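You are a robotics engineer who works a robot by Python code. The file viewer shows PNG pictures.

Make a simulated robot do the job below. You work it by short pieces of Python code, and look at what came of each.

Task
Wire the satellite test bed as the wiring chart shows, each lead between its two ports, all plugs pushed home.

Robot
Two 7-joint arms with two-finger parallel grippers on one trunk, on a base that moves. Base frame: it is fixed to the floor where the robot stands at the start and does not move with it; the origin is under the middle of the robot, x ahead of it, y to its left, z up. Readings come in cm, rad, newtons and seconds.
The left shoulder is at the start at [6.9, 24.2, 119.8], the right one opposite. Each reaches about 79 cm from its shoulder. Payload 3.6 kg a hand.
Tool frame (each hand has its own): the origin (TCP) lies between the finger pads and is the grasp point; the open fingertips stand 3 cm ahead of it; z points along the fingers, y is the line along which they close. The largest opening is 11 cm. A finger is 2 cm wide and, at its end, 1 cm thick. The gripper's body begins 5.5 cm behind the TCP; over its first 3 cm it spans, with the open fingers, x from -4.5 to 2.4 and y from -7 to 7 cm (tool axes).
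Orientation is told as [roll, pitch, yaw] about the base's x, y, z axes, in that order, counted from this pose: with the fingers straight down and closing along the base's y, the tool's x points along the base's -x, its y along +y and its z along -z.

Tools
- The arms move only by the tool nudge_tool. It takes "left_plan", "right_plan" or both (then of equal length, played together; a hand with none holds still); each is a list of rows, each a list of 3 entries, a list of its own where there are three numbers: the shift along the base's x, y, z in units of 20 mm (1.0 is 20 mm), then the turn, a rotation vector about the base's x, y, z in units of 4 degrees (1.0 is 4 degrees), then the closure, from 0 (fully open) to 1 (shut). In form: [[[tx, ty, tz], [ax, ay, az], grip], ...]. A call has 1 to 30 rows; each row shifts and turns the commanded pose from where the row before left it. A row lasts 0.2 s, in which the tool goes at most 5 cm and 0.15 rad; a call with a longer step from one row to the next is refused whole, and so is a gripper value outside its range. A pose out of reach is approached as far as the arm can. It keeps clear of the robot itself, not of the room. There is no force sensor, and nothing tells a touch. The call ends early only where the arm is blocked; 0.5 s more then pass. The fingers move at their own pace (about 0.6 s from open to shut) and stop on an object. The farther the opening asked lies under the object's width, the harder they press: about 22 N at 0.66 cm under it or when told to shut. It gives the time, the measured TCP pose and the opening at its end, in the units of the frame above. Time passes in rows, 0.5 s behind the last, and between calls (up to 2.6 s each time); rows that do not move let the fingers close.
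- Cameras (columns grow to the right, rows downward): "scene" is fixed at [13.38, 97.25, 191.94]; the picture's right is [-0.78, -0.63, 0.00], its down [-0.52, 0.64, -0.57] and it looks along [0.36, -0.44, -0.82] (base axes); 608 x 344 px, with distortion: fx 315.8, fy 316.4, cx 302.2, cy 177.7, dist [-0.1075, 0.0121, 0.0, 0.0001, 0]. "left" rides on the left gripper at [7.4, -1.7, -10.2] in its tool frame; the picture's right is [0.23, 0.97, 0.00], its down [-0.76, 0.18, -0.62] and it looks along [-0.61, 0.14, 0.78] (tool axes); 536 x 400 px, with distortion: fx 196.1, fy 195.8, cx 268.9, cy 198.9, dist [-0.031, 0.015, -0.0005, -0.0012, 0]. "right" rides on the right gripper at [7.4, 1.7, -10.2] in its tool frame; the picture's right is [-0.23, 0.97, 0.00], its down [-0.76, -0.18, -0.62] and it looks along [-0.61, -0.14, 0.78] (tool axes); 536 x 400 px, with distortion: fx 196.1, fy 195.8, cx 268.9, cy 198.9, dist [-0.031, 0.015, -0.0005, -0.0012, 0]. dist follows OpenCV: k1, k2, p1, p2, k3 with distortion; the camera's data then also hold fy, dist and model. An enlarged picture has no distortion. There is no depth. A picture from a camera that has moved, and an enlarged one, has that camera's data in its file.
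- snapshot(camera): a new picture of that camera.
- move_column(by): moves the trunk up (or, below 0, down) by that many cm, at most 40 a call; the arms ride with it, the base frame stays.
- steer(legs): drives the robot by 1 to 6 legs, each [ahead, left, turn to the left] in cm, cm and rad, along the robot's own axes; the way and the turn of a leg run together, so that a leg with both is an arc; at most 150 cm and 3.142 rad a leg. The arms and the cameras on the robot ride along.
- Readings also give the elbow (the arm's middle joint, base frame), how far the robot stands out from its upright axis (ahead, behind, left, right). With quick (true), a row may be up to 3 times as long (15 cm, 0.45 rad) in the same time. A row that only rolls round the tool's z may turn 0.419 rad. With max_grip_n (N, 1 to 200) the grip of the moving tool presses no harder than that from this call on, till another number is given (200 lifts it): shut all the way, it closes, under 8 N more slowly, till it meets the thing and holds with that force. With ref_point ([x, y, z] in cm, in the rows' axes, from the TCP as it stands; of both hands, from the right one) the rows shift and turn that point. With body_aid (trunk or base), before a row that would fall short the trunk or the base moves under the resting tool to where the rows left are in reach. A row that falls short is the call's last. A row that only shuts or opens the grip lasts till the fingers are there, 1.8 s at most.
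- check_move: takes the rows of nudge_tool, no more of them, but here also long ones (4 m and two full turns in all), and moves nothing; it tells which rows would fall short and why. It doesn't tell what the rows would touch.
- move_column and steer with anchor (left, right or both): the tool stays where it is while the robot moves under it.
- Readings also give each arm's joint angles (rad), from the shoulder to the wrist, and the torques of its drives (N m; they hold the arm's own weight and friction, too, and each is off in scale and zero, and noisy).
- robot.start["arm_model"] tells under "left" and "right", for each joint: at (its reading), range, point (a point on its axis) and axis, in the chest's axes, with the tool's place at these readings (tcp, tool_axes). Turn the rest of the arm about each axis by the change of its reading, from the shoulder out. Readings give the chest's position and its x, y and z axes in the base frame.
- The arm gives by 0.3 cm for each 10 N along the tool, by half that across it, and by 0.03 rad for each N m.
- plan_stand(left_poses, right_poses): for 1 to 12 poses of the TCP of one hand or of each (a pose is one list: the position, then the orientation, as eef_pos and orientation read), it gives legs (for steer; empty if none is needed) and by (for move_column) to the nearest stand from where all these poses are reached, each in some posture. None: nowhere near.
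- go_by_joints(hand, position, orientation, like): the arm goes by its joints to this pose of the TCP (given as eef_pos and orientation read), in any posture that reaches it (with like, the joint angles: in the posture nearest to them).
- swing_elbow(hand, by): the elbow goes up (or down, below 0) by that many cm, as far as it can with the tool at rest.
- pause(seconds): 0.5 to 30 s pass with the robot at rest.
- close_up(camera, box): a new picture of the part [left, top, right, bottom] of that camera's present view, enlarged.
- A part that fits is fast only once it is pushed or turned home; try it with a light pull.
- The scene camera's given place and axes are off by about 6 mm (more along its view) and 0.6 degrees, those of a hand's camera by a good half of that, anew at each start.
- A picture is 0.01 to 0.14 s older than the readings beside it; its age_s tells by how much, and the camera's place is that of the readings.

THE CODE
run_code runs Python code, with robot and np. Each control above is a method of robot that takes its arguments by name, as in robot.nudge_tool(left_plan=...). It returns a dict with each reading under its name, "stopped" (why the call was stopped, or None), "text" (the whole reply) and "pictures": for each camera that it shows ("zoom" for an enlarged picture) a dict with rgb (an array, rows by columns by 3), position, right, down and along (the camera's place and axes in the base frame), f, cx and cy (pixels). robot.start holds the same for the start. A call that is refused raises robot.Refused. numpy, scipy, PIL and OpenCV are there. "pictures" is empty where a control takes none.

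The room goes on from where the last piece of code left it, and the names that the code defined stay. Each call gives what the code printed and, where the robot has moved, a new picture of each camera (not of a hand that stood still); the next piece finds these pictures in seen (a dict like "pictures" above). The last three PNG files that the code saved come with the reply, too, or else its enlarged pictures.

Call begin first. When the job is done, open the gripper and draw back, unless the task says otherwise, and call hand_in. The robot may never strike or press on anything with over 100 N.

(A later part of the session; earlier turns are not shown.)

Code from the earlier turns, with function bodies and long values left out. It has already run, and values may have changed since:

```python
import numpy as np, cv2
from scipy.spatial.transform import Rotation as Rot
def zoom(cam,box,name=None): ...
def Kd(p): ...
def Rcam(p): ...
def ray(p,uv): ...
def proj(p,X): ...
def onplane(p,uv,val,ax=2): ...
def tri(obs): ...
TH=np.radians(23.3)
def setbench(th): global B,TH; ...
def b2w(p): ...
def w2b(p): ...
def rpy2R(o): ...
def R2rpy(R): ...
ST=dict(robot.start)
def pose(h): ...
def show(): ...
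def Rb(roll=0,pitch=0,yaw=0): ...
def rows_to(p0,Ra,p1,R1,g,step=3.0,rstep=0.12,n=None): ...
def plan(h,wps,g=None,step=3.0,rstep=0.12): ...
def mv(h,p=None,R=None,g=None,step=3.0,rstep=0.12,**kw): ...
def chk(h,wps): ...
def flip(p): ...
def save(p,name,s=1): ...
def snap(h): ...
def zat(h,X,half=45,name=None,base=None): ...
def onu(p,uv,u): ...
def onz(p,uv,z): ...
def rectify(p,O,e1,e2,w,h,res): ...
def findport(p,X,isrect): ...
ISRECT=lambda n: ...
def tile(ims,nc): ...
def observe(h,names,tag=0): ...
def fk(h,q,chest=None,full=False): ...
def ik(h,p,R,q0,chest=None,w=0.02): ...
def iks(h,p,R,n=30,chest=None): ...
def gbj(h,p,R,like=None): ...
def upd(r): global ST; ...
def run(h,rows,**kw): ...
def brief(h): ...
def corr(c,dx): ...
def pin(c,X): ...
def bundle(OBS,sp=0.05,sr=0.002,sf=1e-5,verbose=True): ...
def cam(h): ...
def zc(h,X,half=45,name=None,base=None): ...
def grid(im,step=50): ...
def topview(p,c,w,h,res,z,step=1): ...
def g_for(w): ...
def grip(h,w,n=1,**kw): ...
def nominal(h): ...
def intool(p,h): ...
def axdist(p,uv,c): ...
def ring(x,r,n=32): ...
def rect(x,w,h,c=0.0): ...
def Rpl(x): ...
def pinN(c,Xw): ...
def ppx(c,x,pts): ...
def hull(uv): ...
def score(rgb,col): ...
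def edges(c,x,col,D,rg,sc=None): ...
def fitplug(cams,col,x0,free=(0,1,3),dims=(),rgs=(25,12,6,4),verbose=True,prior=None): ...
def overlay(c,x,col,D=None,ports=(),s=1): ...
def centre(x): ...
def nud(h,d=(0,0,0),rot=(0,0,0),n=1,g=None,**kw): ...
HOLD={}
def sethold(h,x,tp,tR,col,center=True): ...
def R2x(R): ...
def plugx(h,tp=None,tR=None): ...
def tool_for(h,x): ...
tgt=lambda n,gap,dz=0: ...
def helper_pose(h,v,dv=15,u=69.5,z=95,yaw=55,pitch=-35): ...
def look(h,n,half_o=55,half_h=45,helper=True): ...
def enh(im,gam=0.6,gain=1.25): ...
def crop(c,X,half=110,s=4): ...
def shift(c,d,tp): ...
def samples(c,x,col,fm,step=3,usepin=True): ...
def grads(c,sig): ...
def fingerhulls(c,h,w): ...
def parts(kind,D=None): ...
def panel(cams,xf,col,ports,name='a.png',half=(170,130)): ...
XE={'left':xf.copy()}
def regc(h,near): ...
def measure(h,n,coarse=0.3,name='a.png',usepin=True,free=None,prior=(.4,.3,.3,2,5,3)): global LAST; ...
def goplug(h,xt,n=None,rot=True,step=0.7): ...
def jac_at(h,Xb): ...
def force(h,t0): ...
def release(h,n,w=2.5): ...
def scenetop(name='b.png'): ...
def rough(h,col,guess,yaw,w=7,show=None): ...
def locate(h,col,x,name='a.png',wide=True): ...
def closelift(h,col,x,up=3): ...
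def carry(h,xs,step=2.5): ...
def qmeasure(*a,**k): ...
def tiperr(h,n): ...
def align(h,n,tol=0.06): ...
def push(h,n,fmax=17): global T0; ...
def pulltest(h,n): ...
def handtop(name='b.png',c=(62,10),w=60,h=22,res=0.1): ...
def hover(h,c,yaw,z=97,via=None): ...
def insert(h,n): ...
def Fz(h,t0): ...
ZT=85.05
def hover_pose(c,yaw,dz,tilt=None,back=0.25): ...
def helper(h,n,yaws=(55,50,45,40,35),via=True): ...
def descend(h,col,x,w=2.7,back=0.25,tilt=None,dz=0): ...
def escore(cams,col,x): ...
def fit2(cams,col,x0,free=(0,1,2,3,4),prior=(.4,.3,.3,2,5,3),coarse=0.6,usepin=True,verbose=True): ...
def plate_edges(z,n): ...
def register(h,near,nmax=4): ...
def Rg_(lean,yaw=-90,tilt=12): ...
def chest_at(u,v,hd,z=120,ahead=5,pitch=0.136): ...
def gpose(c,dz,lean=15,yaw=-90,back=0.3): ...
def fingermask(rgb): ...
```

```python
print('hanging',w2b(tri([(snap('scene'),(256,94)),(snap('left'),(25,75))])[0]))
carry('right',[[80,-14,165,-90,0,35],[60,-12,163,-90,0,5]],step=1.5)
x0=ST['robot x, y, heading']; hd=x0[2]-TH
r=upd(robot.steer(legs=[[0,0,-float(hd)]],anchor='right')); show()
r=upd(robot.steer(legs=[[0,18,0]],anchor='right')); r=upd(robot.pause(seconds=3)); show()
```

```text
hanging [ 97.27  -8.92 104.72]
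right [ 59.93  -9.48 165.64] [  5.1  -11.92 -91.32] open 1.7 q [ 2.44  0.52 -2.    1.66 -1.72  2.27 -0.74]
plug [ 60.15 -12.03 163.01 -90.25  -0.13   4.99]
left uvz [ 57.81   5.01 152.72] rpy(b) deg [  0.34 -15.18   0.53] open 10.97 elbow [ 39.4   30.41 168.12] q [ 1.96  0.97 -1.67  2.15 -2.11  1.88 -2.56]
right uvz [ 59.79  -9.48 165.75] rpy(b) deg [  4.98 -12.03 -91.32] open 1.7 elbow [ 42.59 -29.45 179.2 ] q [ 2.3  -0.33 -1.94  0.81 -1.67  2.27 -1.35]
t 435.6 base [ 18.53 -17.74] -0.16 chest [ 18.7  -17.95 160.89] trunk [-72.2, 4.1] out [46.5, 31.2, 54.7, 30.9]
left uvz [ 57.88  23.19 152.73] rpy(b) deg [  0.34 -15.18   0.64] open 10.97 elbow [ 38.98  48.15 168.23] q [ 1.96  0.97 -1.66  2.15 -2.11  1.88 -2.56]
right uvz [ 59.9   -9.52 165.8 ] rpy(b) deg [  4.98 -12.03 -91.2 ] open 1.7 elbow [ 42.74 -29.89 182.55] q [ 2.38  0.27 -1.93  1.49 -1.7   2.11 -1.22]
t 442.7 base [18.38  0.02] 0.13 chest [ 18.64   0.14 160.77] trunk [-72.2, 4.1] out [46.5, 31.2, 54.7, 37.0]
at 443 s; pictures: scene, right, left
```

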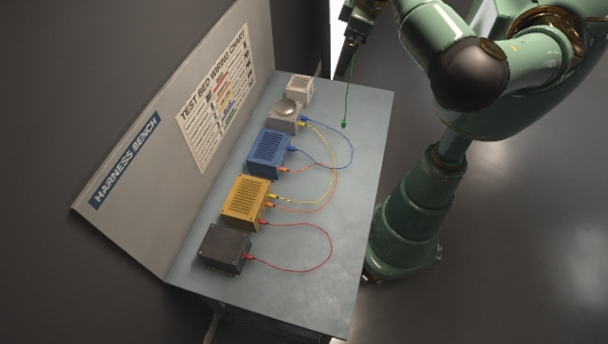

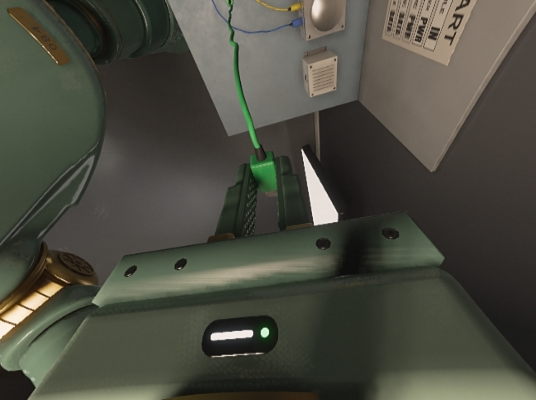

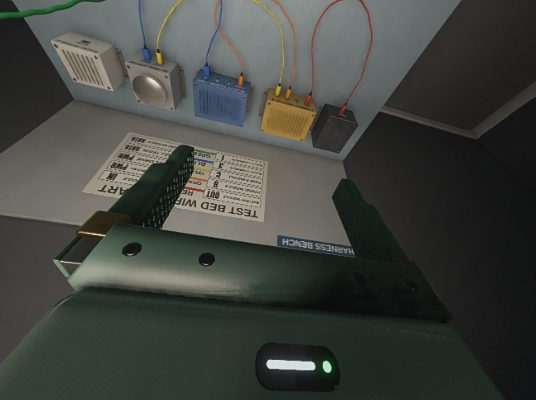

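```python
mv('left',(56,42,150),Rb(0,-10,0))
r=upd(robot.steer(legs=[[0,6,0]],anchor='right'))
ok=carry('right',[[56,0,158,-90,0,0],[52,11,152,-90,0,0]],step=1.2)
r=upd(robot.pause(seconds=3)); show()
Zs=zoom('scene',[290,150,390,230],'a.png')
```

```text
!! left hand out of reach, approached as far as the arm can: row 7 (row 7: joint 3, 7 at its end (1 is at the shoulder); short by 2.5 cm and 0.017 rad)
right [ 52.01  13.41 154.65] [ -0.06 -11.92 -89.94] open 1.7 q [ 2.13 -0.14 -1.77  1.44 -1.63  1.96 -0.74]
plug [ 52.01  10.85 152.   -89.96  -0.18  -0.06]
left uvz [ 56.33  45.35 150.28] rpy(b) deg [  0.23 -10.77   0.01] open 10.97 elbow [ 27.44  59.44 169.08] q [ 2.67  1.28 -2.55  2.04 -1.91  1.66 -3.01]
right uvz [ 52.02  13.43 154.66] rpy(b) deg [ -0.06 -11.92 -89.94] open 1.7 elbow [ 46.67 -11.   177.01] q [ 2.13 -0.14 -1.77  1.44 -1.63  1.96 -0.74]
t 455.2 base [18.53  6.4 ] 0.18 chest [ 18.66   6.1  160.93] trunk [-72.3, 4.1] out [41.1, 31.2, 61.0, 30.2]
at 455 s; pictures: scene, right, left, a.png
```

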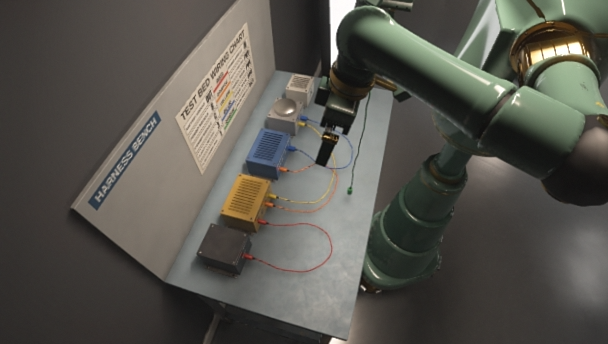

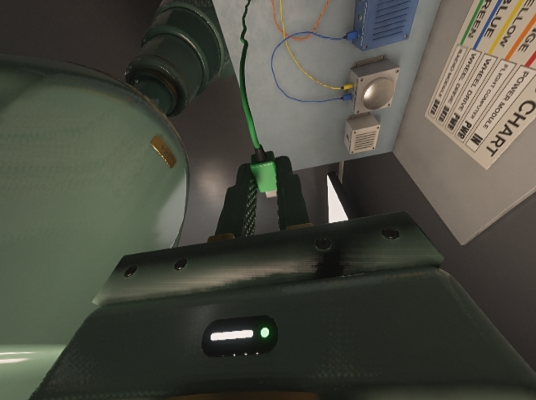

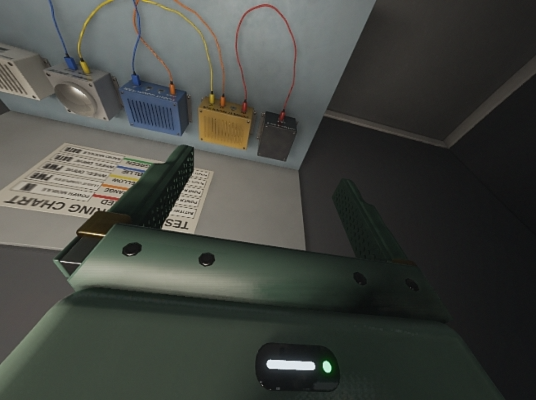

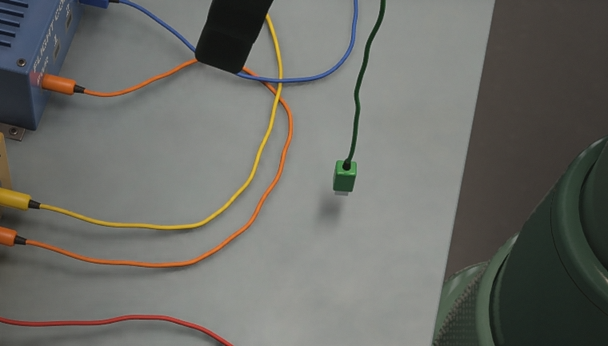

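```python
carry('right',[[52,11,148,-90,0,0],[52,7,146,-90,0,0],[52,2,143.5,-90,0,0]],step=0.9)
zoom('scene',[310,160,380,220],'a.png')
carry('right',[[53,-10,136,-90,0,0]],step=1.5)
zoom('scene',[310,160,380,220],'b.png')
r=upd(robot.move_column(by=-20,anchor='right')); show()
```

```text
right [ 52.13   4.48 146.36] [ -0.   -12.32 -89.94] open 1.7 q [ 2.    0.12 -1.88  1.82 -1.74  1.75 -0.54]
plug [ 52.13   1.91 143.73 -89.94   0.23  -0.  ]
right [ 52.62  -7.35 138.75] [  0.06 -12.38 -90.46] open 1.7 q [ 1.92  0.44 -2.09  2.08 -1.93  1.58 -0.5 ]
plug [ 52.6   -9.92 136.12 -90.45   0.28   0.06]
left uvz [ 56.32  45.1  130.37] rpy(b) deg [  0.23 -10.77   0.01] open 10.97 elbow [ 27.58  59.76 148.95] q [ 2.72  1.3  -2.57  2.07 -1.93  1.68 -3.01]
right uvz [ 52.77  -7.35 138.69] rpy(b) deg [  0.17 -12.2  -90.46] open 1.7 elbow [ 42.79 -30.28 159.91] q [ 2.35  0.49 -1.9   1.96 -1.64  1.98 -0.91]
t 465.7 base [18.53  6.4 ] 0.18 chest [ 19.28   6.07 141.06] trunk [-52.3, 24.1] out [41.0, 31.2, 61.2, 43.2]
at 466 s; pictures: scene, right, left, a.png, b.png
```

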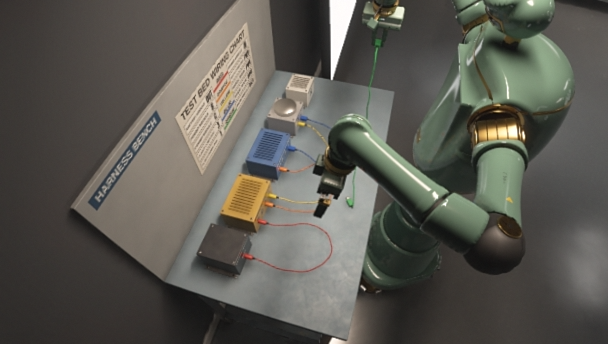

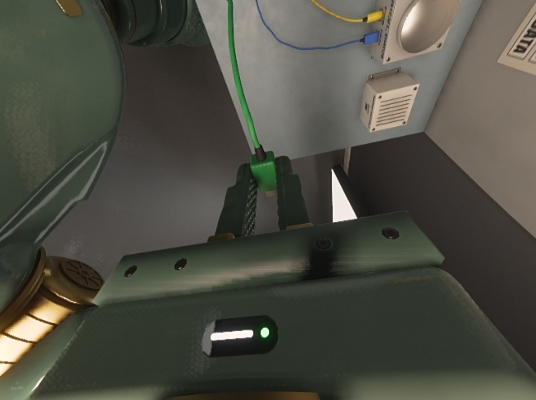

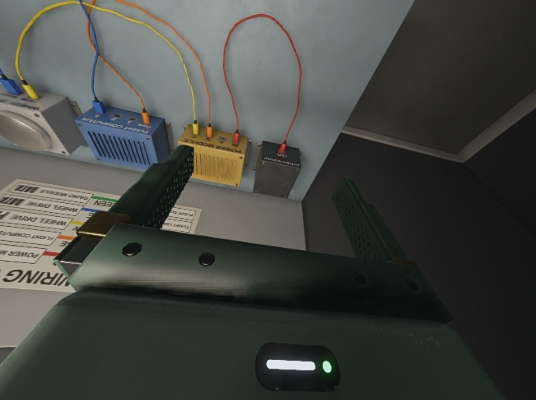

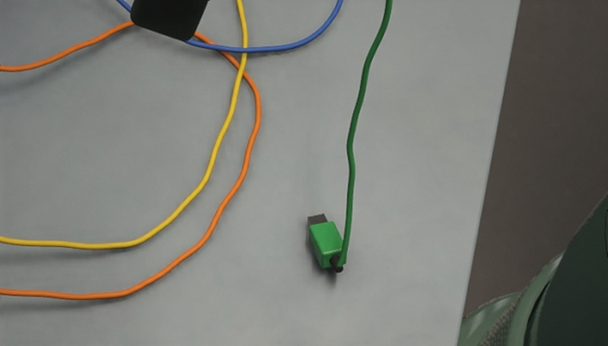

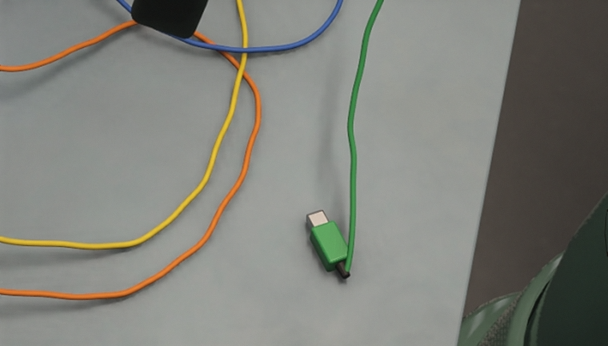

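```python
carry('right',[[56,-22,124,-90,0,0],[59,-30,112,-90,0,0]],step=1.5)
mv('left',(58,30,130),Rb(0,-10,10))
r=upd(robot.move_column(by=-21,anchor='right'))
r=upd(robot.steer(legs=[[0,-22,0]],anchor='right')); show()
mv('left',(64,22,108),Rb(0,-10,15))
carry('right',[[62,-37,98,-85,0,0],[65,-42,92,-80,0,0]],step=1.2)
scenetop('b.png')
```

```text
right [ 59.13 -27.61 114.57] [  0.11 -12.2  -89.83] open 1.7 q [ 1.86  0.98 -2.19  1.94 -2.17  1.58 -1.08]
plug [ 59.14 -30.17 111.94 -89.8    0.11   0.11]
left uvz [ 57.88   8.08 108.94] rpy(b) deg [-0.06 -9.91 10.04] open 10.97 elbow [ 42.22  33.45 126.88] q [ 2.15  1.04 -1.76  2.29 -2.05  1.86 -2.33]
right uvz [ 59.01 -27.48 114.6 ] rpy(b) deg [ -0.11 -11.86 -89.66] open 1.7 elbow [ 50.43 -51.24 134.81] q [ 2.27  0.45 -1.78  1.9  -1.81  2.05 -0.9 ]
t 481.0 base [ 18.61 -15.91] -0.1 chest [ 23.57 -15.82 119.99] trunk [-31.3, 45.0] out [46.3, 31.2, 56.1, 41.6]
right [ 64.74 -39.48  94.53] [ -0.29 -12.03 -80.37] open 1.7 q [ 1.93  0.72 -2.08  1.92 -2.13  1.63 -1.04]
plug [ 65.15 -42.    91.89 -80.43  -0.06  -0.28]
at 487 s; pictures: scene, right, left, b.png
```

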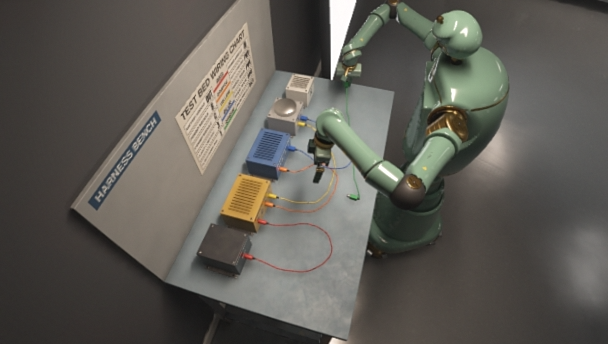

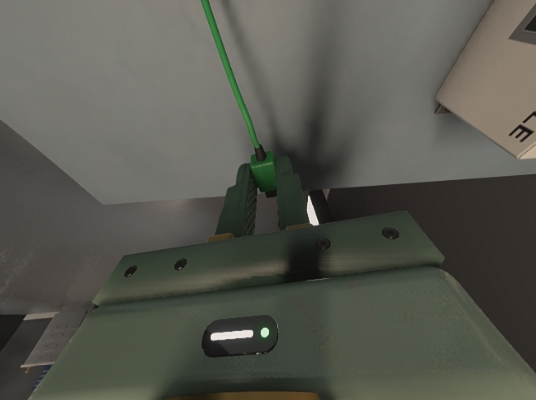

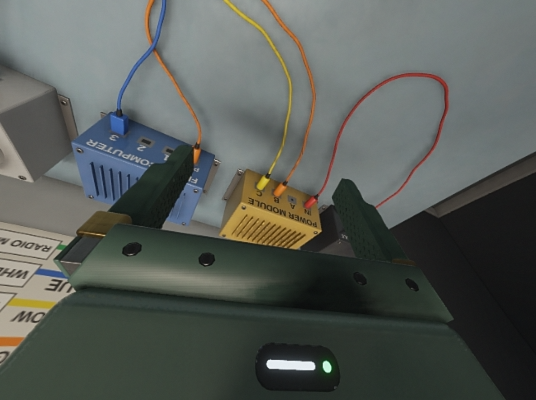

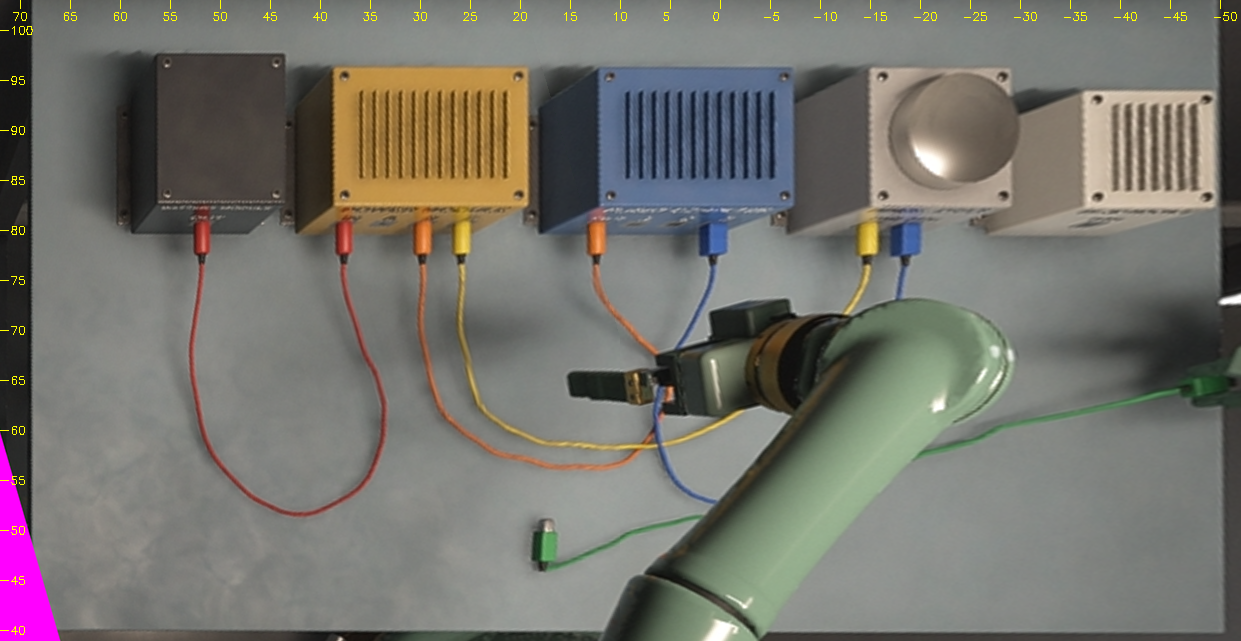

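```python
carry('right',[[70,-36,92,-30,0,0],tgt('rad',3.5,0.5)],step=1.5)
mv('left',(64,0,104),Rb(0,-20,0))
helper('left','rad')
XE['right']=plugx('right')
xf=measure('right','rad',coarse=0.6,name='c.png')
```

```text
right [ 74.88 -32.61  92.43] [  0.11 -12.26   0.13] open 1.7 q [ 1.86  0.51 -2.09  1.57 -1.96  1.2  -2.38]
plug [ 77.45 -32.6   89.8    0.15   0.17   0.11]
left [ 69.73 -17.56  94.98] [  0.11 -35.24 -55.51] open 10.97 q [ 1.64  0.41 -1.8   1.76 -2.25  0.92 -2.82]
 reg right ['radv', 'radz', 'radz', 'wdDv'] [-0.17 -0.12 -0.05] res [ 0.1  0.1 -0.  -0.2]
 reg left ['radv', 'radv', 'radz', 'radz', 'wdDv', 'wdDv', 'wdDz', 'wdPv', 'wdPv', 'wdPz'] [-0.09  0.08  0.16] res [ 0.4 -0.1 -0.1 -0.4 -0.1 -0.5  0.5  0.  -0.3  0.4]
green fit2 [ 77.02 -32.84  89.77   0.05  -0.02  -0.54] d [-0.5  -0.16  0.07 -0.05 -0.36 -0.7 ]  n  23.6 23.0 {'right': 4, 'left': 10}
 tip - port [-2.46 -0.18  0.58] gap 3.81 angles [ 0.05 -0.02 -0.54] open 1.7
at 495 s; pictures: scene, right, left, c.png
```

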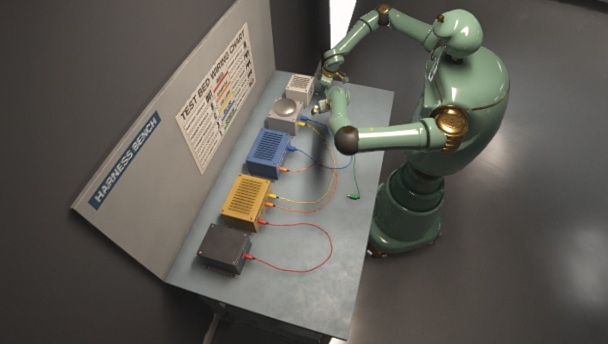

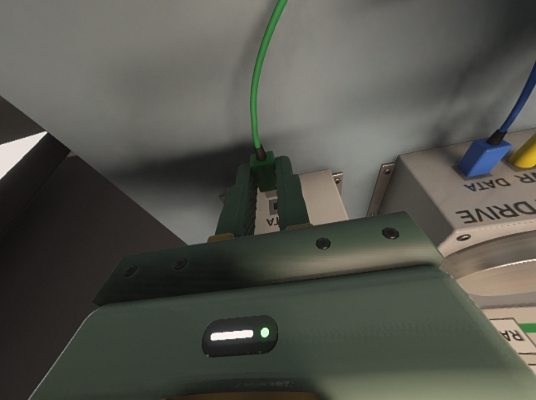

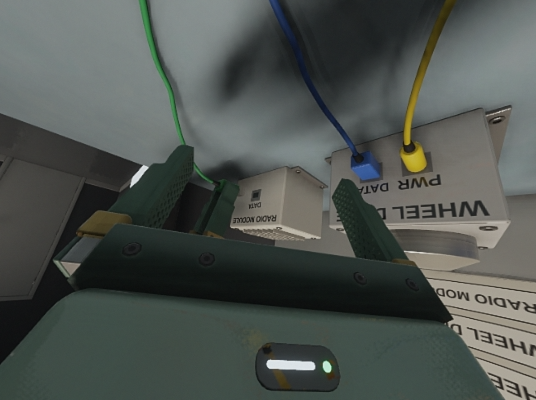

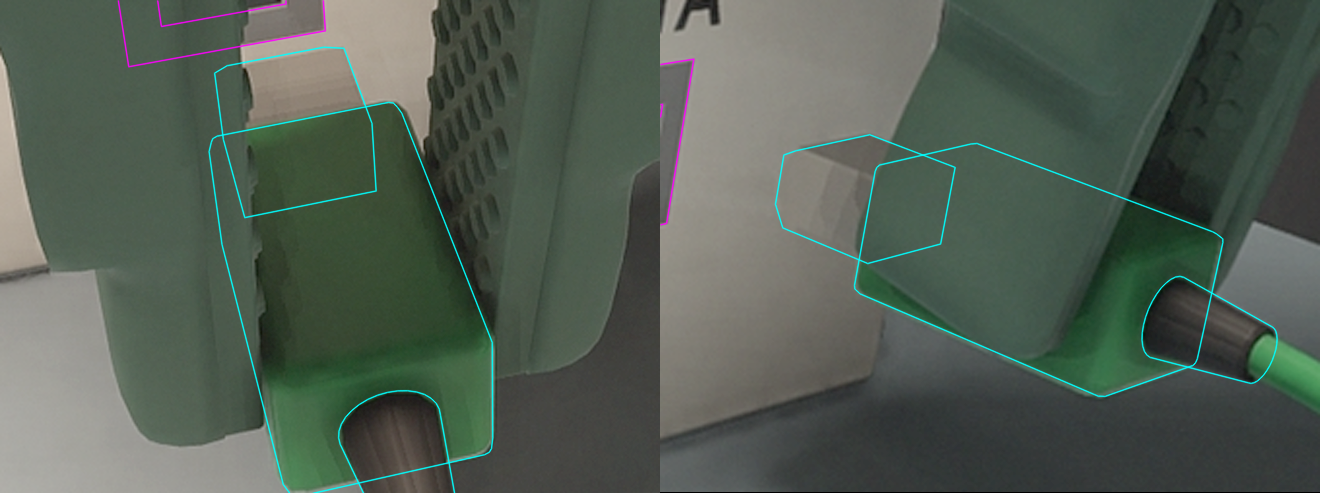

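```python
print(align('right','rad'))
```

```text
tip - port [-0.34  0.02 -0.12] gap 1.69 angles [ 0.12  0.   -0.2 ] open 1.7 |  23.7 23.6 {'right': 3, 'left': 6}
 tip - port [-0.17 -0.02  0.04] gap 1.52 angles [0.22 0.14 0.04] open 1.7 |  23.9 23.7 {'right': 4, 'left': 6}
True
at 497 s; pictures: scene, right, a.png
```

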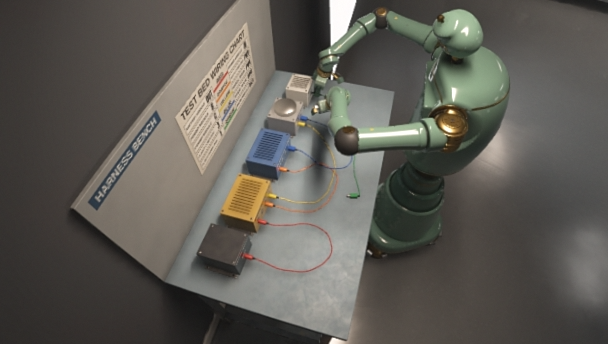

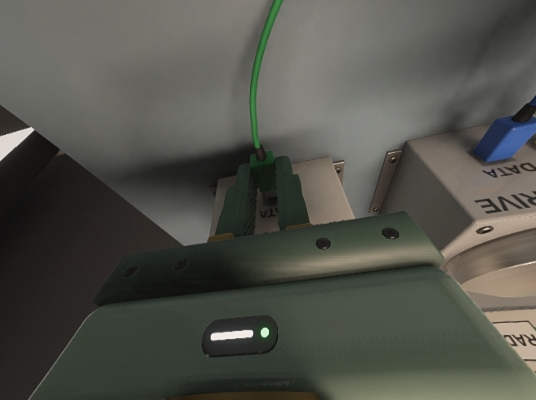

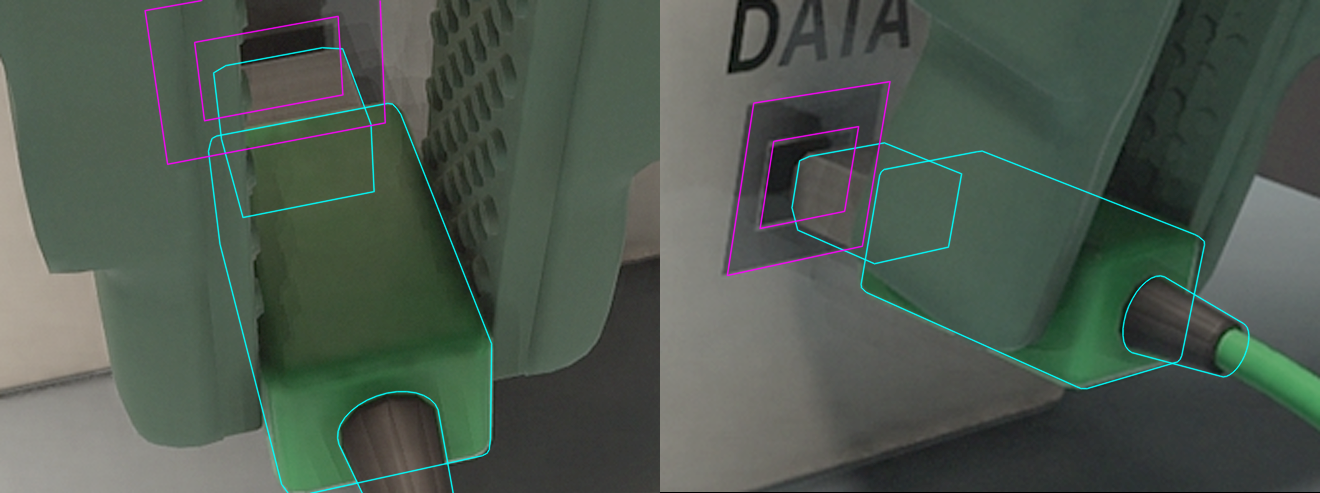

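```python
nud('right',(0,0.06,-0.02)); XE['right'][1]+=0.06
ok=push('right','rad'); print('home',ok)
if ok: print('holds',pulltest('right','rad'))
```

```text
F 1.6  tip - port [0.26 0.25 0.02] gap 1.09 angles [-0.11 -0.99 -0.42] open 1.7 |  22.0 20.5 {'right': 2, 'left': 7}
F 4.5  tip - port [0.83 0.09 0.05] gap 0.52 angles [-0.2   0.15 -1.67] open 1.7 |  23.9 23.7 {'right': 1, 'left': 6}
F 9.1  tip - port [1.05 0.19 0.08] gap 0.3 angles [-0.2   0.01 -0.39] open 1.7 |  23.1 22.6 {'right': 1, 'left': 6}
F 10.6  tip - port [1.39 0.12 0.04] gap -0.04 angles [-0.2  -0.22 -0.35] open 1.7 |  20.8 20.4 {'right': 1, 'left': 6}
F 14.1  tip - port [1.39 0.12 0.01] gap -0.04 angles [-0.27 -0.72 -0.34] open 1.7 |  20.5 20.0 {'right': 2, 'left': 6}
home True
pull F -2.1  tip - port [1.39 0.15 0.04] gap -0.04 angles [-0.11  0.13 -0.12] open 1.7 |  20.0 19.8 {'right': 2, 'left': 6}
holds True
at 503 s; pictures: scene, right, a.png
```

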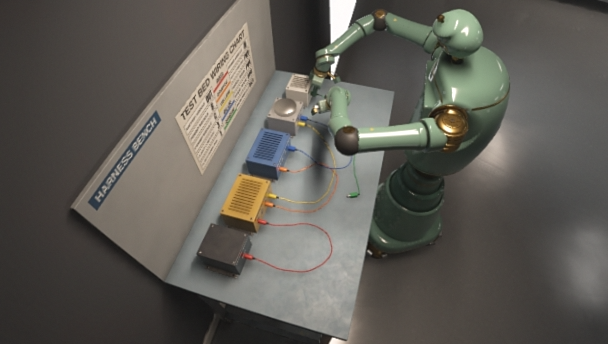

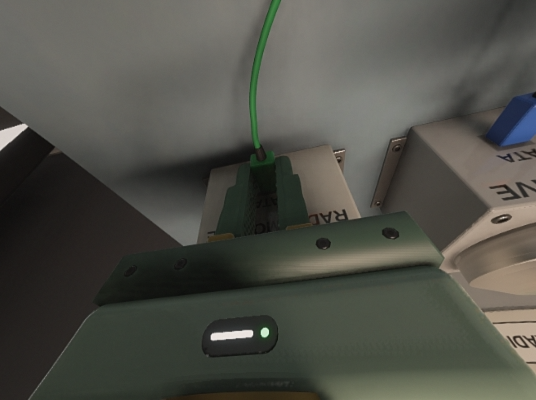

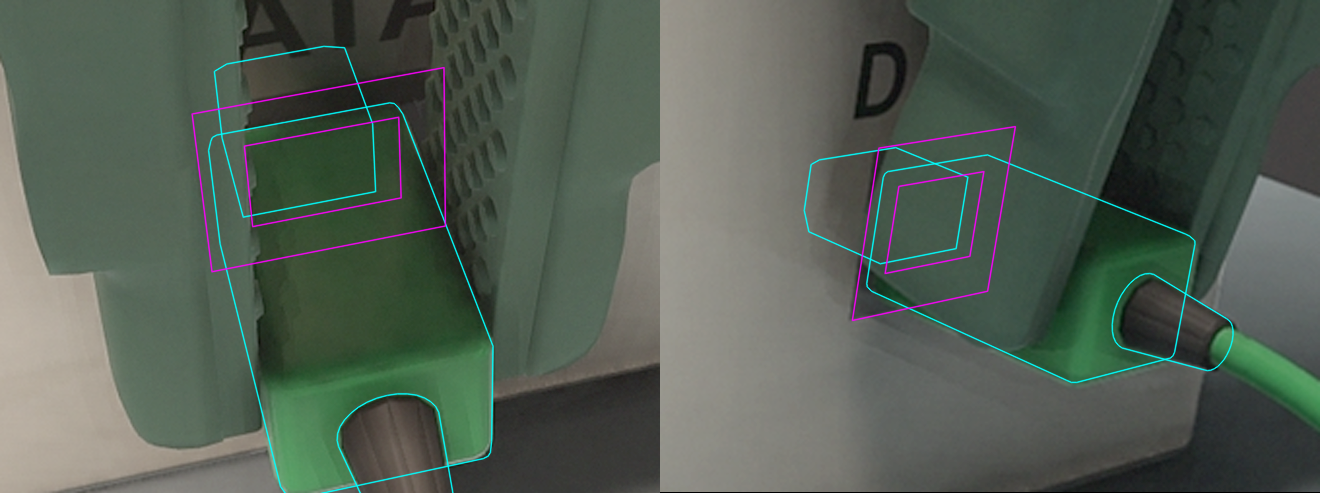

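```python
release('right','rad',3.0); mv('right',(71,-33,97),Rb(0,-25,0),g=0)
XE['right']=np.array(tgt('rad',0.0)); qmeasure('right','rad',usepin=False,name='a.png',coarse=0.3)
```

```text
tip - port [1.34 0.05 0.06] gap 0.01 angles [ 0.16  1.1  -0.63] open 10.99 |  33.2 32.8 {'right': 7, 'left': 7}
at 507 s; pictures: scene, right, a.png
```

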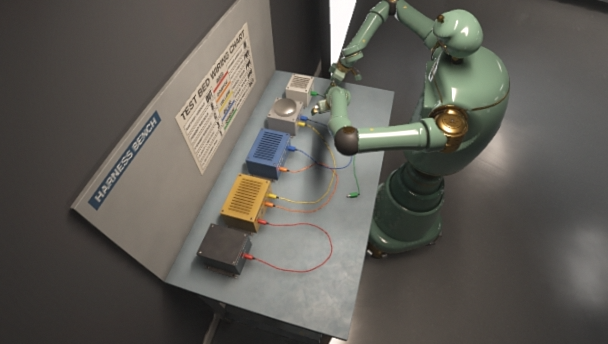

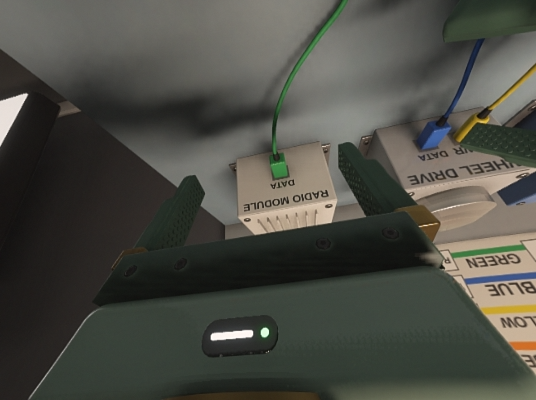

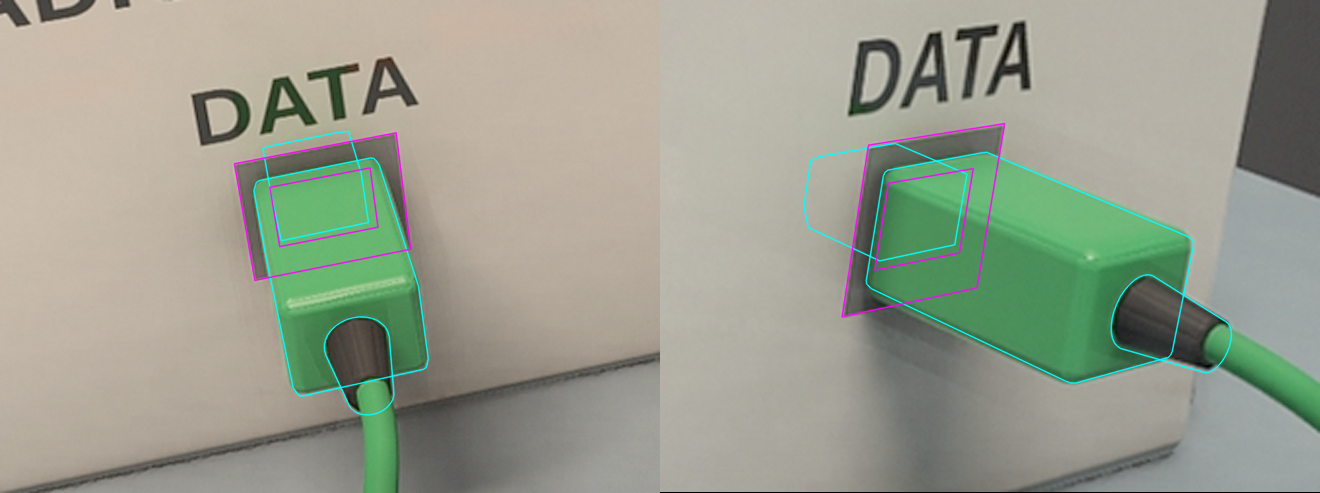

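```python
mv('right',(66,-33,106),Rb(0,-15,0)); mv('left',(64,0,104),Rb(0,-15,0))
r=upd(robot.steer(legs=[[-10,11,0]])); show()
hover('left',(51,16.5),15,z=96)
x=rough('left','green',(50.5,17),15,show='c.png')
Z=zc('left',(50.5,17,85.8),50); save(enh(Z['rgb']),'a.png')
```

```text
left uvz [ 53.96  11.04 103.98] rpy(b) deg [  0.11 -14.95   0.07] open 10.97 elbow [ 39.66  37.99 126.09] q [ 1.98  0.73 -1.81  2.11 -2.18  1.64 -2.25]
right uvz [ 55.91 -21.8  105.81] rpy(b) deg [ -0.23 -14.9   -0.05] open 10.99 elbow [ 38.26 -46.77 131.42] q [ 2.22  0.69 -2.06  2.04 -1.94  1.42 -2.25]
t 511.8 base [ 8.35 -4.84] 0.07 chest [ 13.43  -4.89 120.25] trunk [-31.6, 44.7] out [50.1, 28.7, 49.8, 49.2]
left [50.32 16.33 95.88] [  0.06 -11.97  15.02] open 3.53 q [ 1.82  0.88 -1.91  2.22 -2.35  1.6  -1.97]
no plug found
at 513 s; pictures: scene, right, left, c.png, a.png
```

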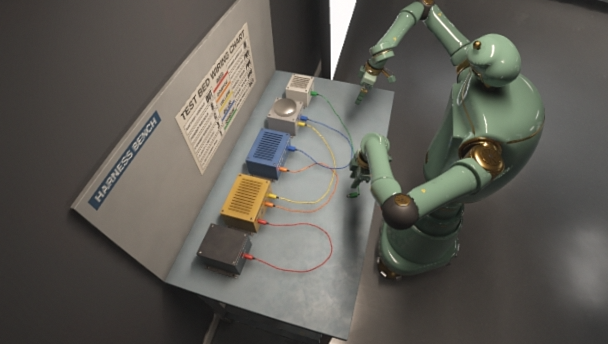

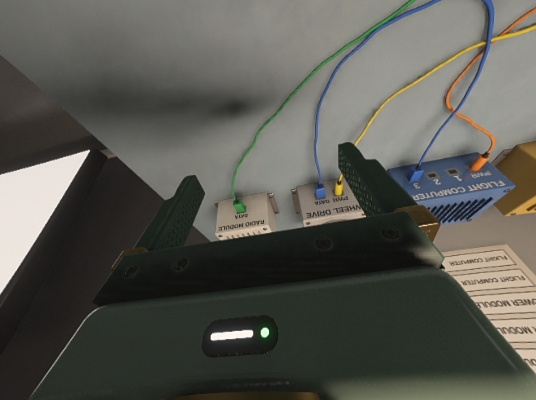

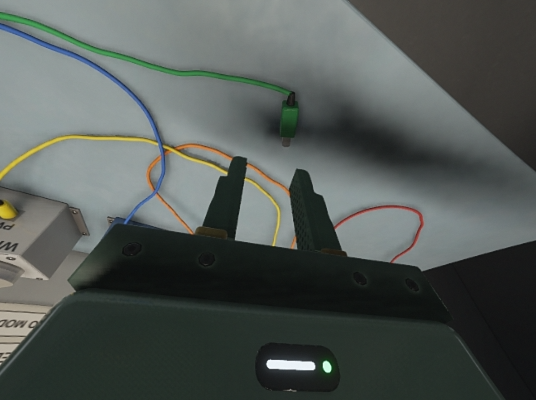

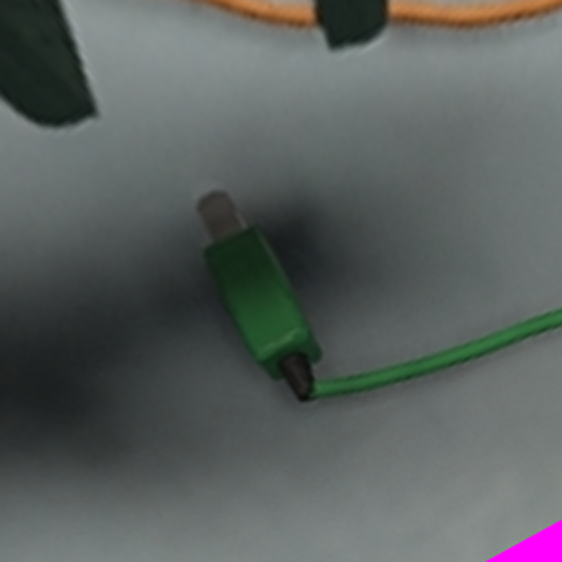

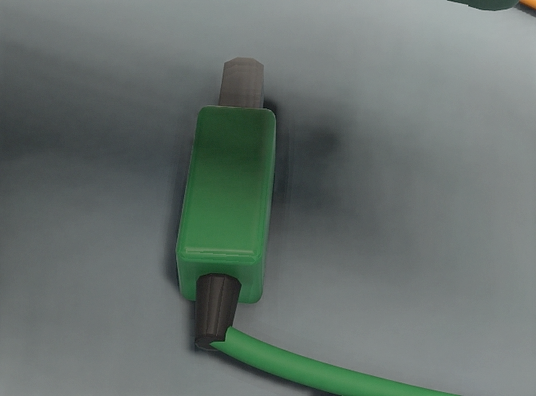

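```python
x0=np.array([51.5,18.2,85.92,20,0,90])
x,_=fitplug([Z],'green',x0); x=fit2([Z],'green',x,free=(0,1,3),coarse=0.2,prior=(1,1,1,20,5,5))
save(overlay(dict(Z,rgb=enh(Z['rgb'])),x,'green'),'a.png')
c=centre(x); yaw=x[3]; a=Rpl(x)[:,0]
Rv=Rb(0,0,yaw); pv=np.array([c[0],c[1],ZT+1.0+3])
def rolled(ang,zc_):
    Rr=Rot.from_rotvec(a*np.radians(ang)).as_matrix(); cc=np.array([c[0],c[1],ZT+0.87])
    return np.array([c[0],c[1],zc_])+Rr@(pv-cc),B@Rr@B.T@Rv
chk('left',[(pv+[0,0,3],Rv),(pv,Rv),(pv+[0,0,1.5],Rv),rolled(25,ZT+2.4),rolled(52,ZT+2.4),rolled(52,ZT+1.35)])
```

```text
green fit [51.15 17.99 85.92 23.81  0.   90.  ] {} n 117 med 1.09
green fit2 [51.12 18.05 85.92 26.12  0.   90.  ] d [-0.03  0.06  0.    2.31  0.    0.  ] n [198] med 0.62 {'right': 7, 'left': 7}
left 12 every row is in reach
at 513 s; pictures: scene, a.png
```

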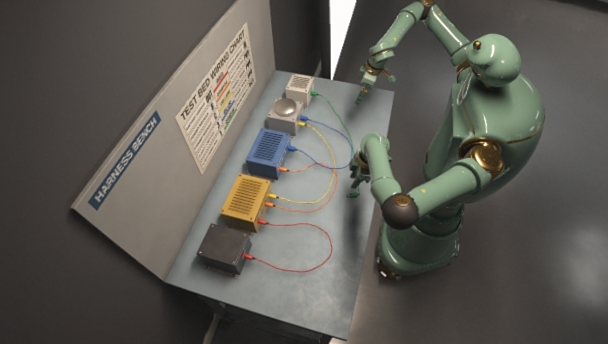

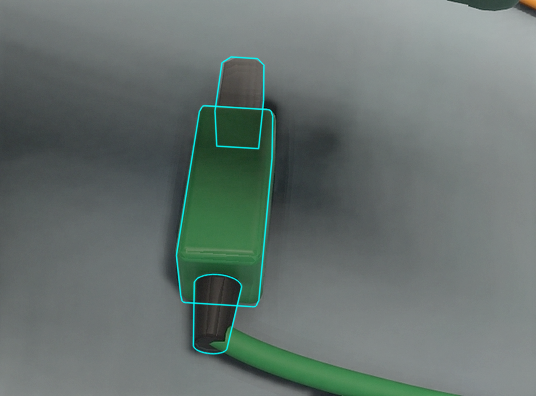

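```python
mv('right',(56,-30,108),Rb(0,-15,-10))
yaw=25.0; a=np.array([np.cos(np.radians(yaw)),np.sin(np.radians(yaw)),0]); Rv=Rb(0,0,yaw)
mv('left',pv+[0,0,2.5],Rv,g=g_for(2.6),step=1.5)
mv('left',pv,Rv,step=0.7); brief('left'); print(pv)
i1=enh(zc('left',c,55)['rgb'])
grip('left',0); print(ST['left_opening'])
assert 1.15<ST['left_opening']<1.5
run('left',plan('left',[(pv+[0,0,1.5],Rv),rolled(17,ZT+2.4),rolled(35,ZT+2.4),rolled(52,ZT+2.4)],step=0.7,rstep=0.08)); brief('left')
t0=np.array(ST['left_joint torques'])
mv('left',*rolled(52,ZT+1.5),step=0.35); brief('left'); print(rolled(52,ZT+1.5)[0],Fz('left',t0))
i2=enh(zc('left',c+[0,0,.5],55)['rgb'])
save(tile([i1,i2],2),'a.png'); zoom('scene',[325,165,385,215],'b.png')
```

```text
left [49.86 17.25 89.05] [ 0.23 -0.11 24.99] open 2.63 q [ 1.64  0.88 -1.9   2.04 -2.22  1.5  -1.94]
[49.77 17.39 89.05]
1.43
left [50.67 15.21 89.48] [51.91 -0.17 24.99] open 1.43 q [ 1.76  0.13 -2.32  1.44 -2.08  2.18 -2.27]
left [50.88 15.09 88.49] [52.08  0.06 24.82] open 1.42 q [ 1.74  0.11 -2.33  1.41 -2.08  2.17 -2.28]
[50.81 15.15 88.48] [ 0.04 -0.09  0.03]
at 522 s; pictures: scene, right, left, a.png, b.png
```

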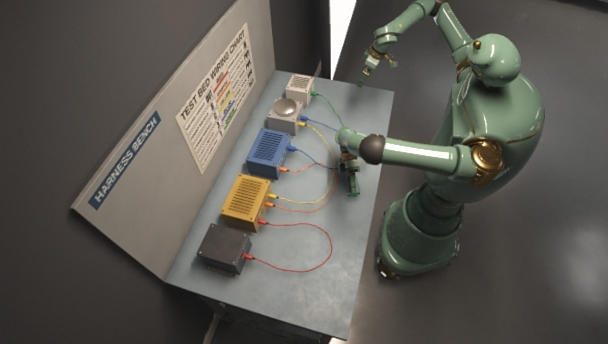

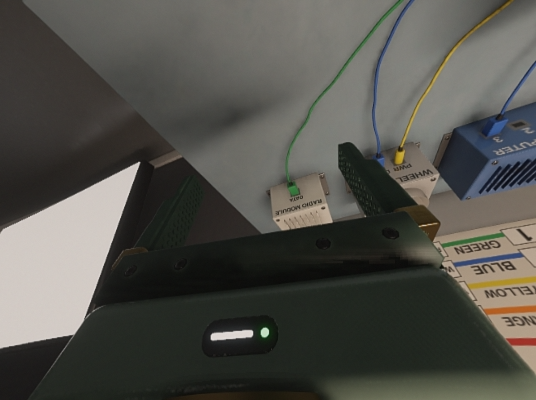

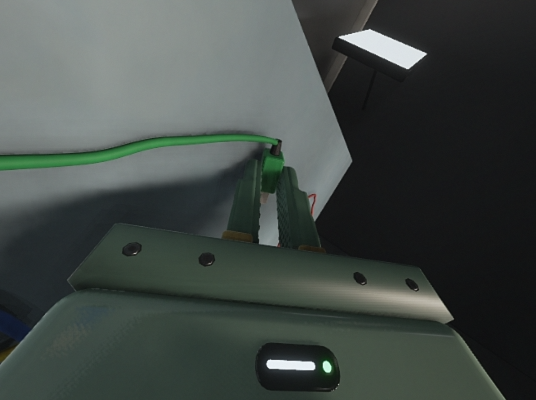

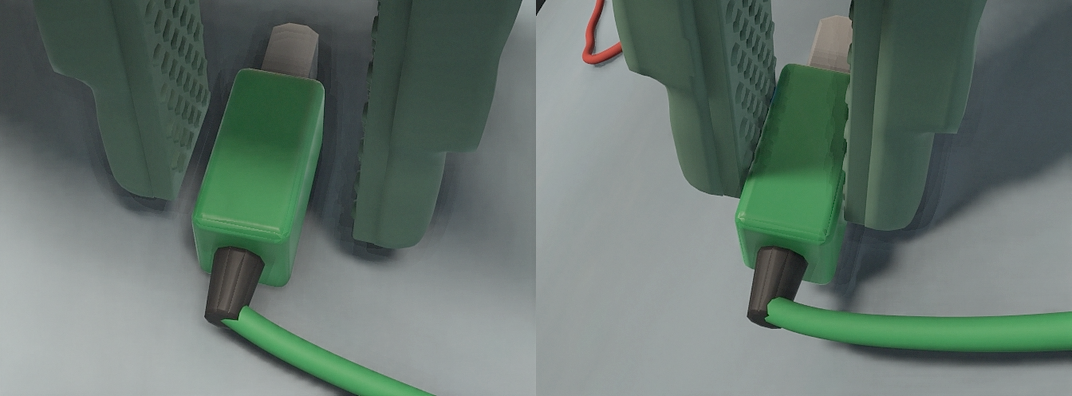

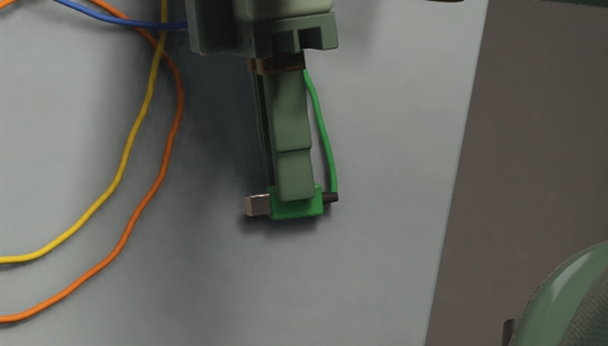

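```python
nud('left',(0,0,-0.1)); print(Fz('left',t0))
grip('left',2.0); print(ST['left_opening'],Fz('left',t0))
i1=enh(zc('left',c+[0,0,.5],55)['rgb'])
zl=(B.T@pose('left')[1])[:,2]; hor=np.array([-zl[0],-zl[1],0]); hor/=np.linalg.norm(hor)
nud('left',hor*1.6+[0,0,0.25],n=6)
i2=enh(zc('left',c+[0,0,.5],55)['rgb'])
nud('left',hor*1.0+[0,0,4],n=4)
hover('left',c,25,z=95)
Z=zc('left',(c[0],c[1],85.8),50)
save(tile([i1,i2,enh(Z['rgb'])],3),'a.png')
```

```text
[-0.34 -0.21 -0.16]
1.9 [ 1.9  -1.75 -3.86]
left [48.88 17.19 95.23] [  0.23 -12.09  24.99] open 3.5 q [ 1.84  0.9  -1.96  2.27 -2.39  1.62 -1.77]
at 528 s; pictures: scene, left, a.png
```

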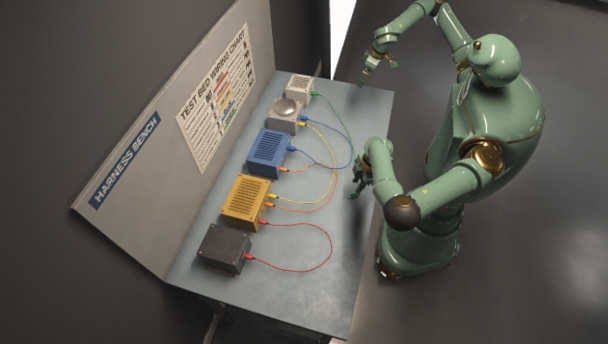

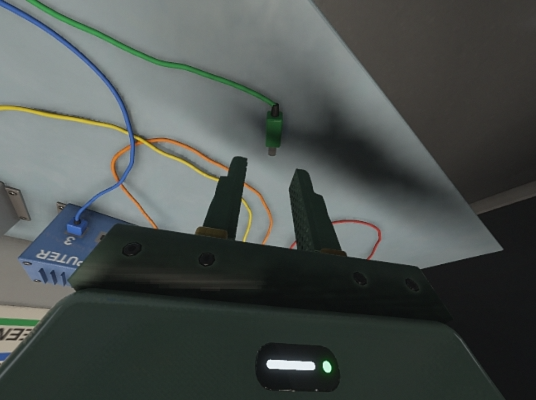

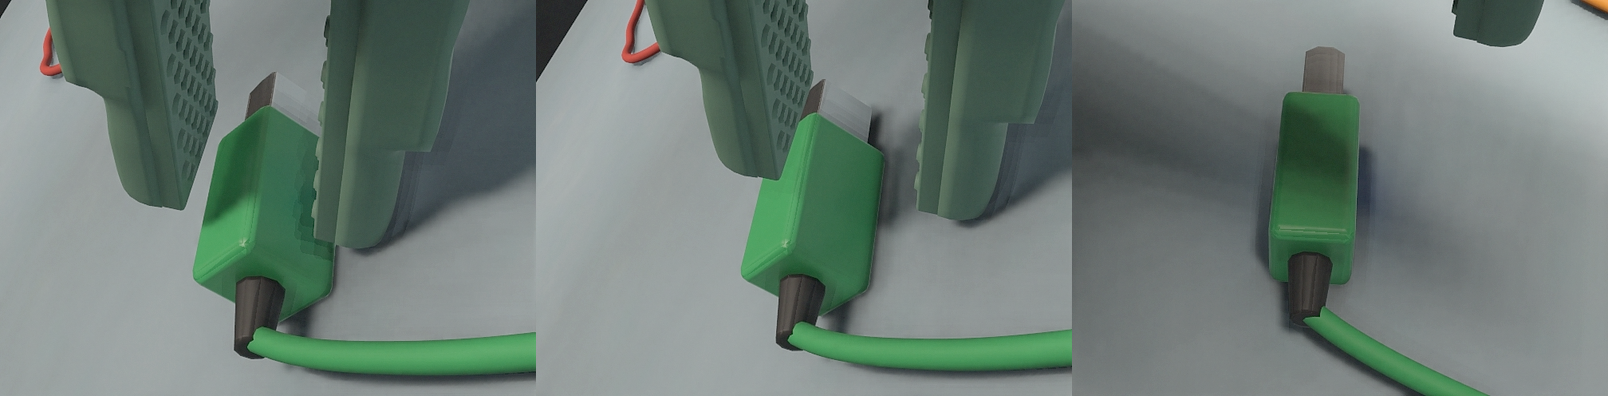

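```python
x,_=fitplug([Z],'green',[c[0]+1.36,c[1]+0.6,85.92,25,0,90]); x=fit2([Z],'green',x,free=(0,1,3),coarse=0.3,prior=(1,1,1,20,5,5))
c=centre(x); yaw=x[3]
mv('left',(c[0],c[1],ZT+0.5+3+2.2),Rb(0,0,yaw),g=g_for(2.7),step=1.5)
mv('left',(c[0],c[1],ZT+0.5+3),Rb(0,0,yaw),step=0.7); brief('left')
i1=enh(zc('left',c,55)['rgb'])
grip('left',0); print(ST['left_opening']); assert 1.15<ST['left_opening']<1.5
run('left',plan('left',[((c[0],c[1],ZT+5.5),Rb(0,0,yaw)),((48.8,19.3,ZT+5.5),Rb(0,0,98)),((48.8,19.3,ZT+3.6),Rb(0,0,98))],step=0.7,rstep=0.1)); brief('left')
grip('left',3.5); nud('left',(0,0,3),n=3)
Z=zc('left',(48.8,19.3,85.9),50)
x,_=fitplug([Z],'green',[48.6,20.8,85.92,98,0,90]); x=fit2([Z],'green',x,free=(0,1,3),coarse=0.3,prior=(1,1,1,20,5,5))
save(tile([i1,overlay(dict(Z,rgb=enh(Z['rgb'])),x,'green')],2),'a.png')
```

```text
green fit [50.6  18.46 85.92 35.66  0.   90.  ] {} n 117 med 0.73
green fit2 [50.6  18.49 85.92 36.54  0.   90.  ] d [0.   0.02 0.   0.89 0.   0.  ] n [183] med 0.96 {'right': 7, 'left': 7}
left [49.36 17.52 88.58] [ 0.06  0.11 36.51] open 2.7 q [ 1.63  0.89 -1.91  2.05 -2.23  1.48 -1.73]
1.43
left [48.7  19.31 88.79] [-0.06 -0.17 98.04] open 1.43 q [ 1.5   0.98 -1.75  2.08 -2.32  1.58 -0.75]
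green fit [48.57 21.02 85.92 97.07  0.   90.  ] {} n 123 med 2.05
green fit2 [48.5  21.02 85.92 96.11  0.   90.  ] d [-0.07 -0.01  0.   -0.95  0.    0.  ] n [148] med 0.65 {'right': 7, 'left': 7}
at 536 s; pictures: scene, left, a.png
```

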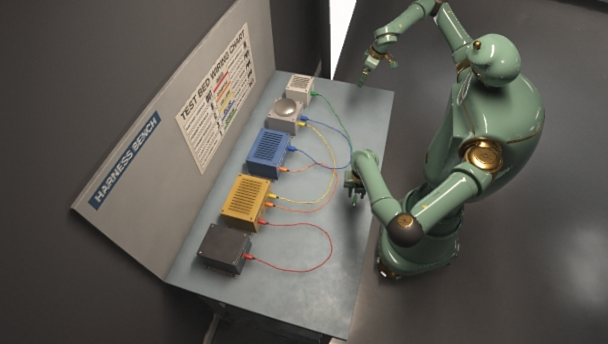

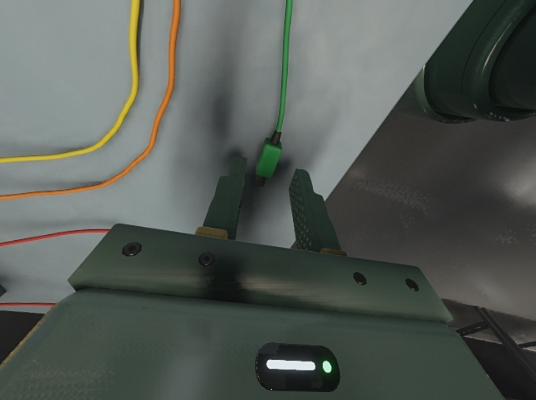

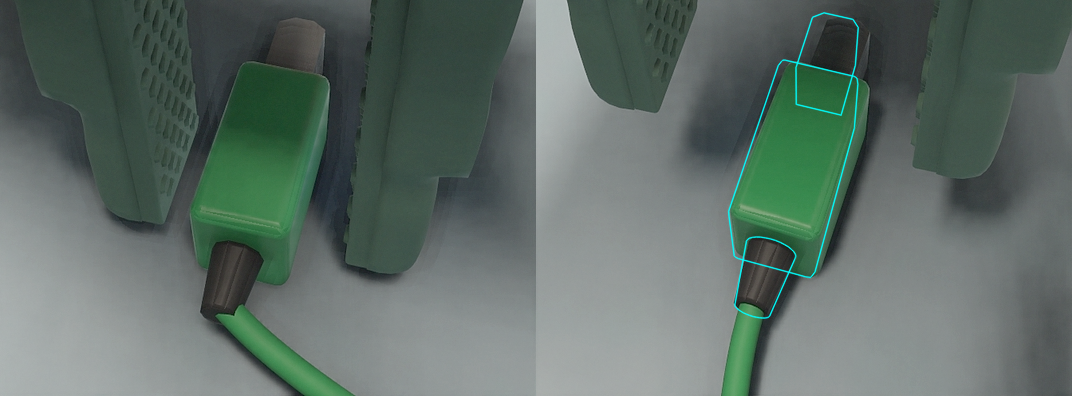

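```python
c=centre(x)+[0.05,0,0]; yaw=95.0; nrm=np.array([np.sin(np.radians(yaw)),-np.cos(np.radians(yaw)),0]); Rv=Rb(0,0,yaw); Wd=5.6
def fp(s,hh): return np.array([c[0],c[1],ZT+hh+3])+nrm*(0.7+s+Wd/2)   # s: pad position from the pivot edge
mv('left',fp(-2.0,3.2),Rv,g=g_for(Wd),step=1); mv('left',fp(-2.0,1.25),Rv,step=0.6); brief('left'); print(fp(-2.0,1.25))
ims=[enh(zc('left',c,60)['rgb'])]
for seg in ([(-1.4,1.25),(-1.1,1.48),(-0.7,1.68)],[(-0.3,1.78),(0.1,1.8),(0.5,1.78)]):
    run('left',plan('left',[(fp(*s),Rv) for s in seg],step=0.25)); ims.append(enh(zc('left',c+nrm*0.7,60)['rgb']))
nud('left',(0,0,3),n=3); ims.append(enh(zc('left',c+nrm*1.5,60)['rgb']))
save(tile(ims,2),'a.png')
```

```text
left [50.13 19.68 89.4 ] [ 0.11 -0.17 94.84] open 5.58 q [ 1.52  0.96 -1.74  2.03 -2.28  1.59 -0.86]
[50.2  19.65 89.3 ]
at 542 s; pictures: scene, left, a.png
```

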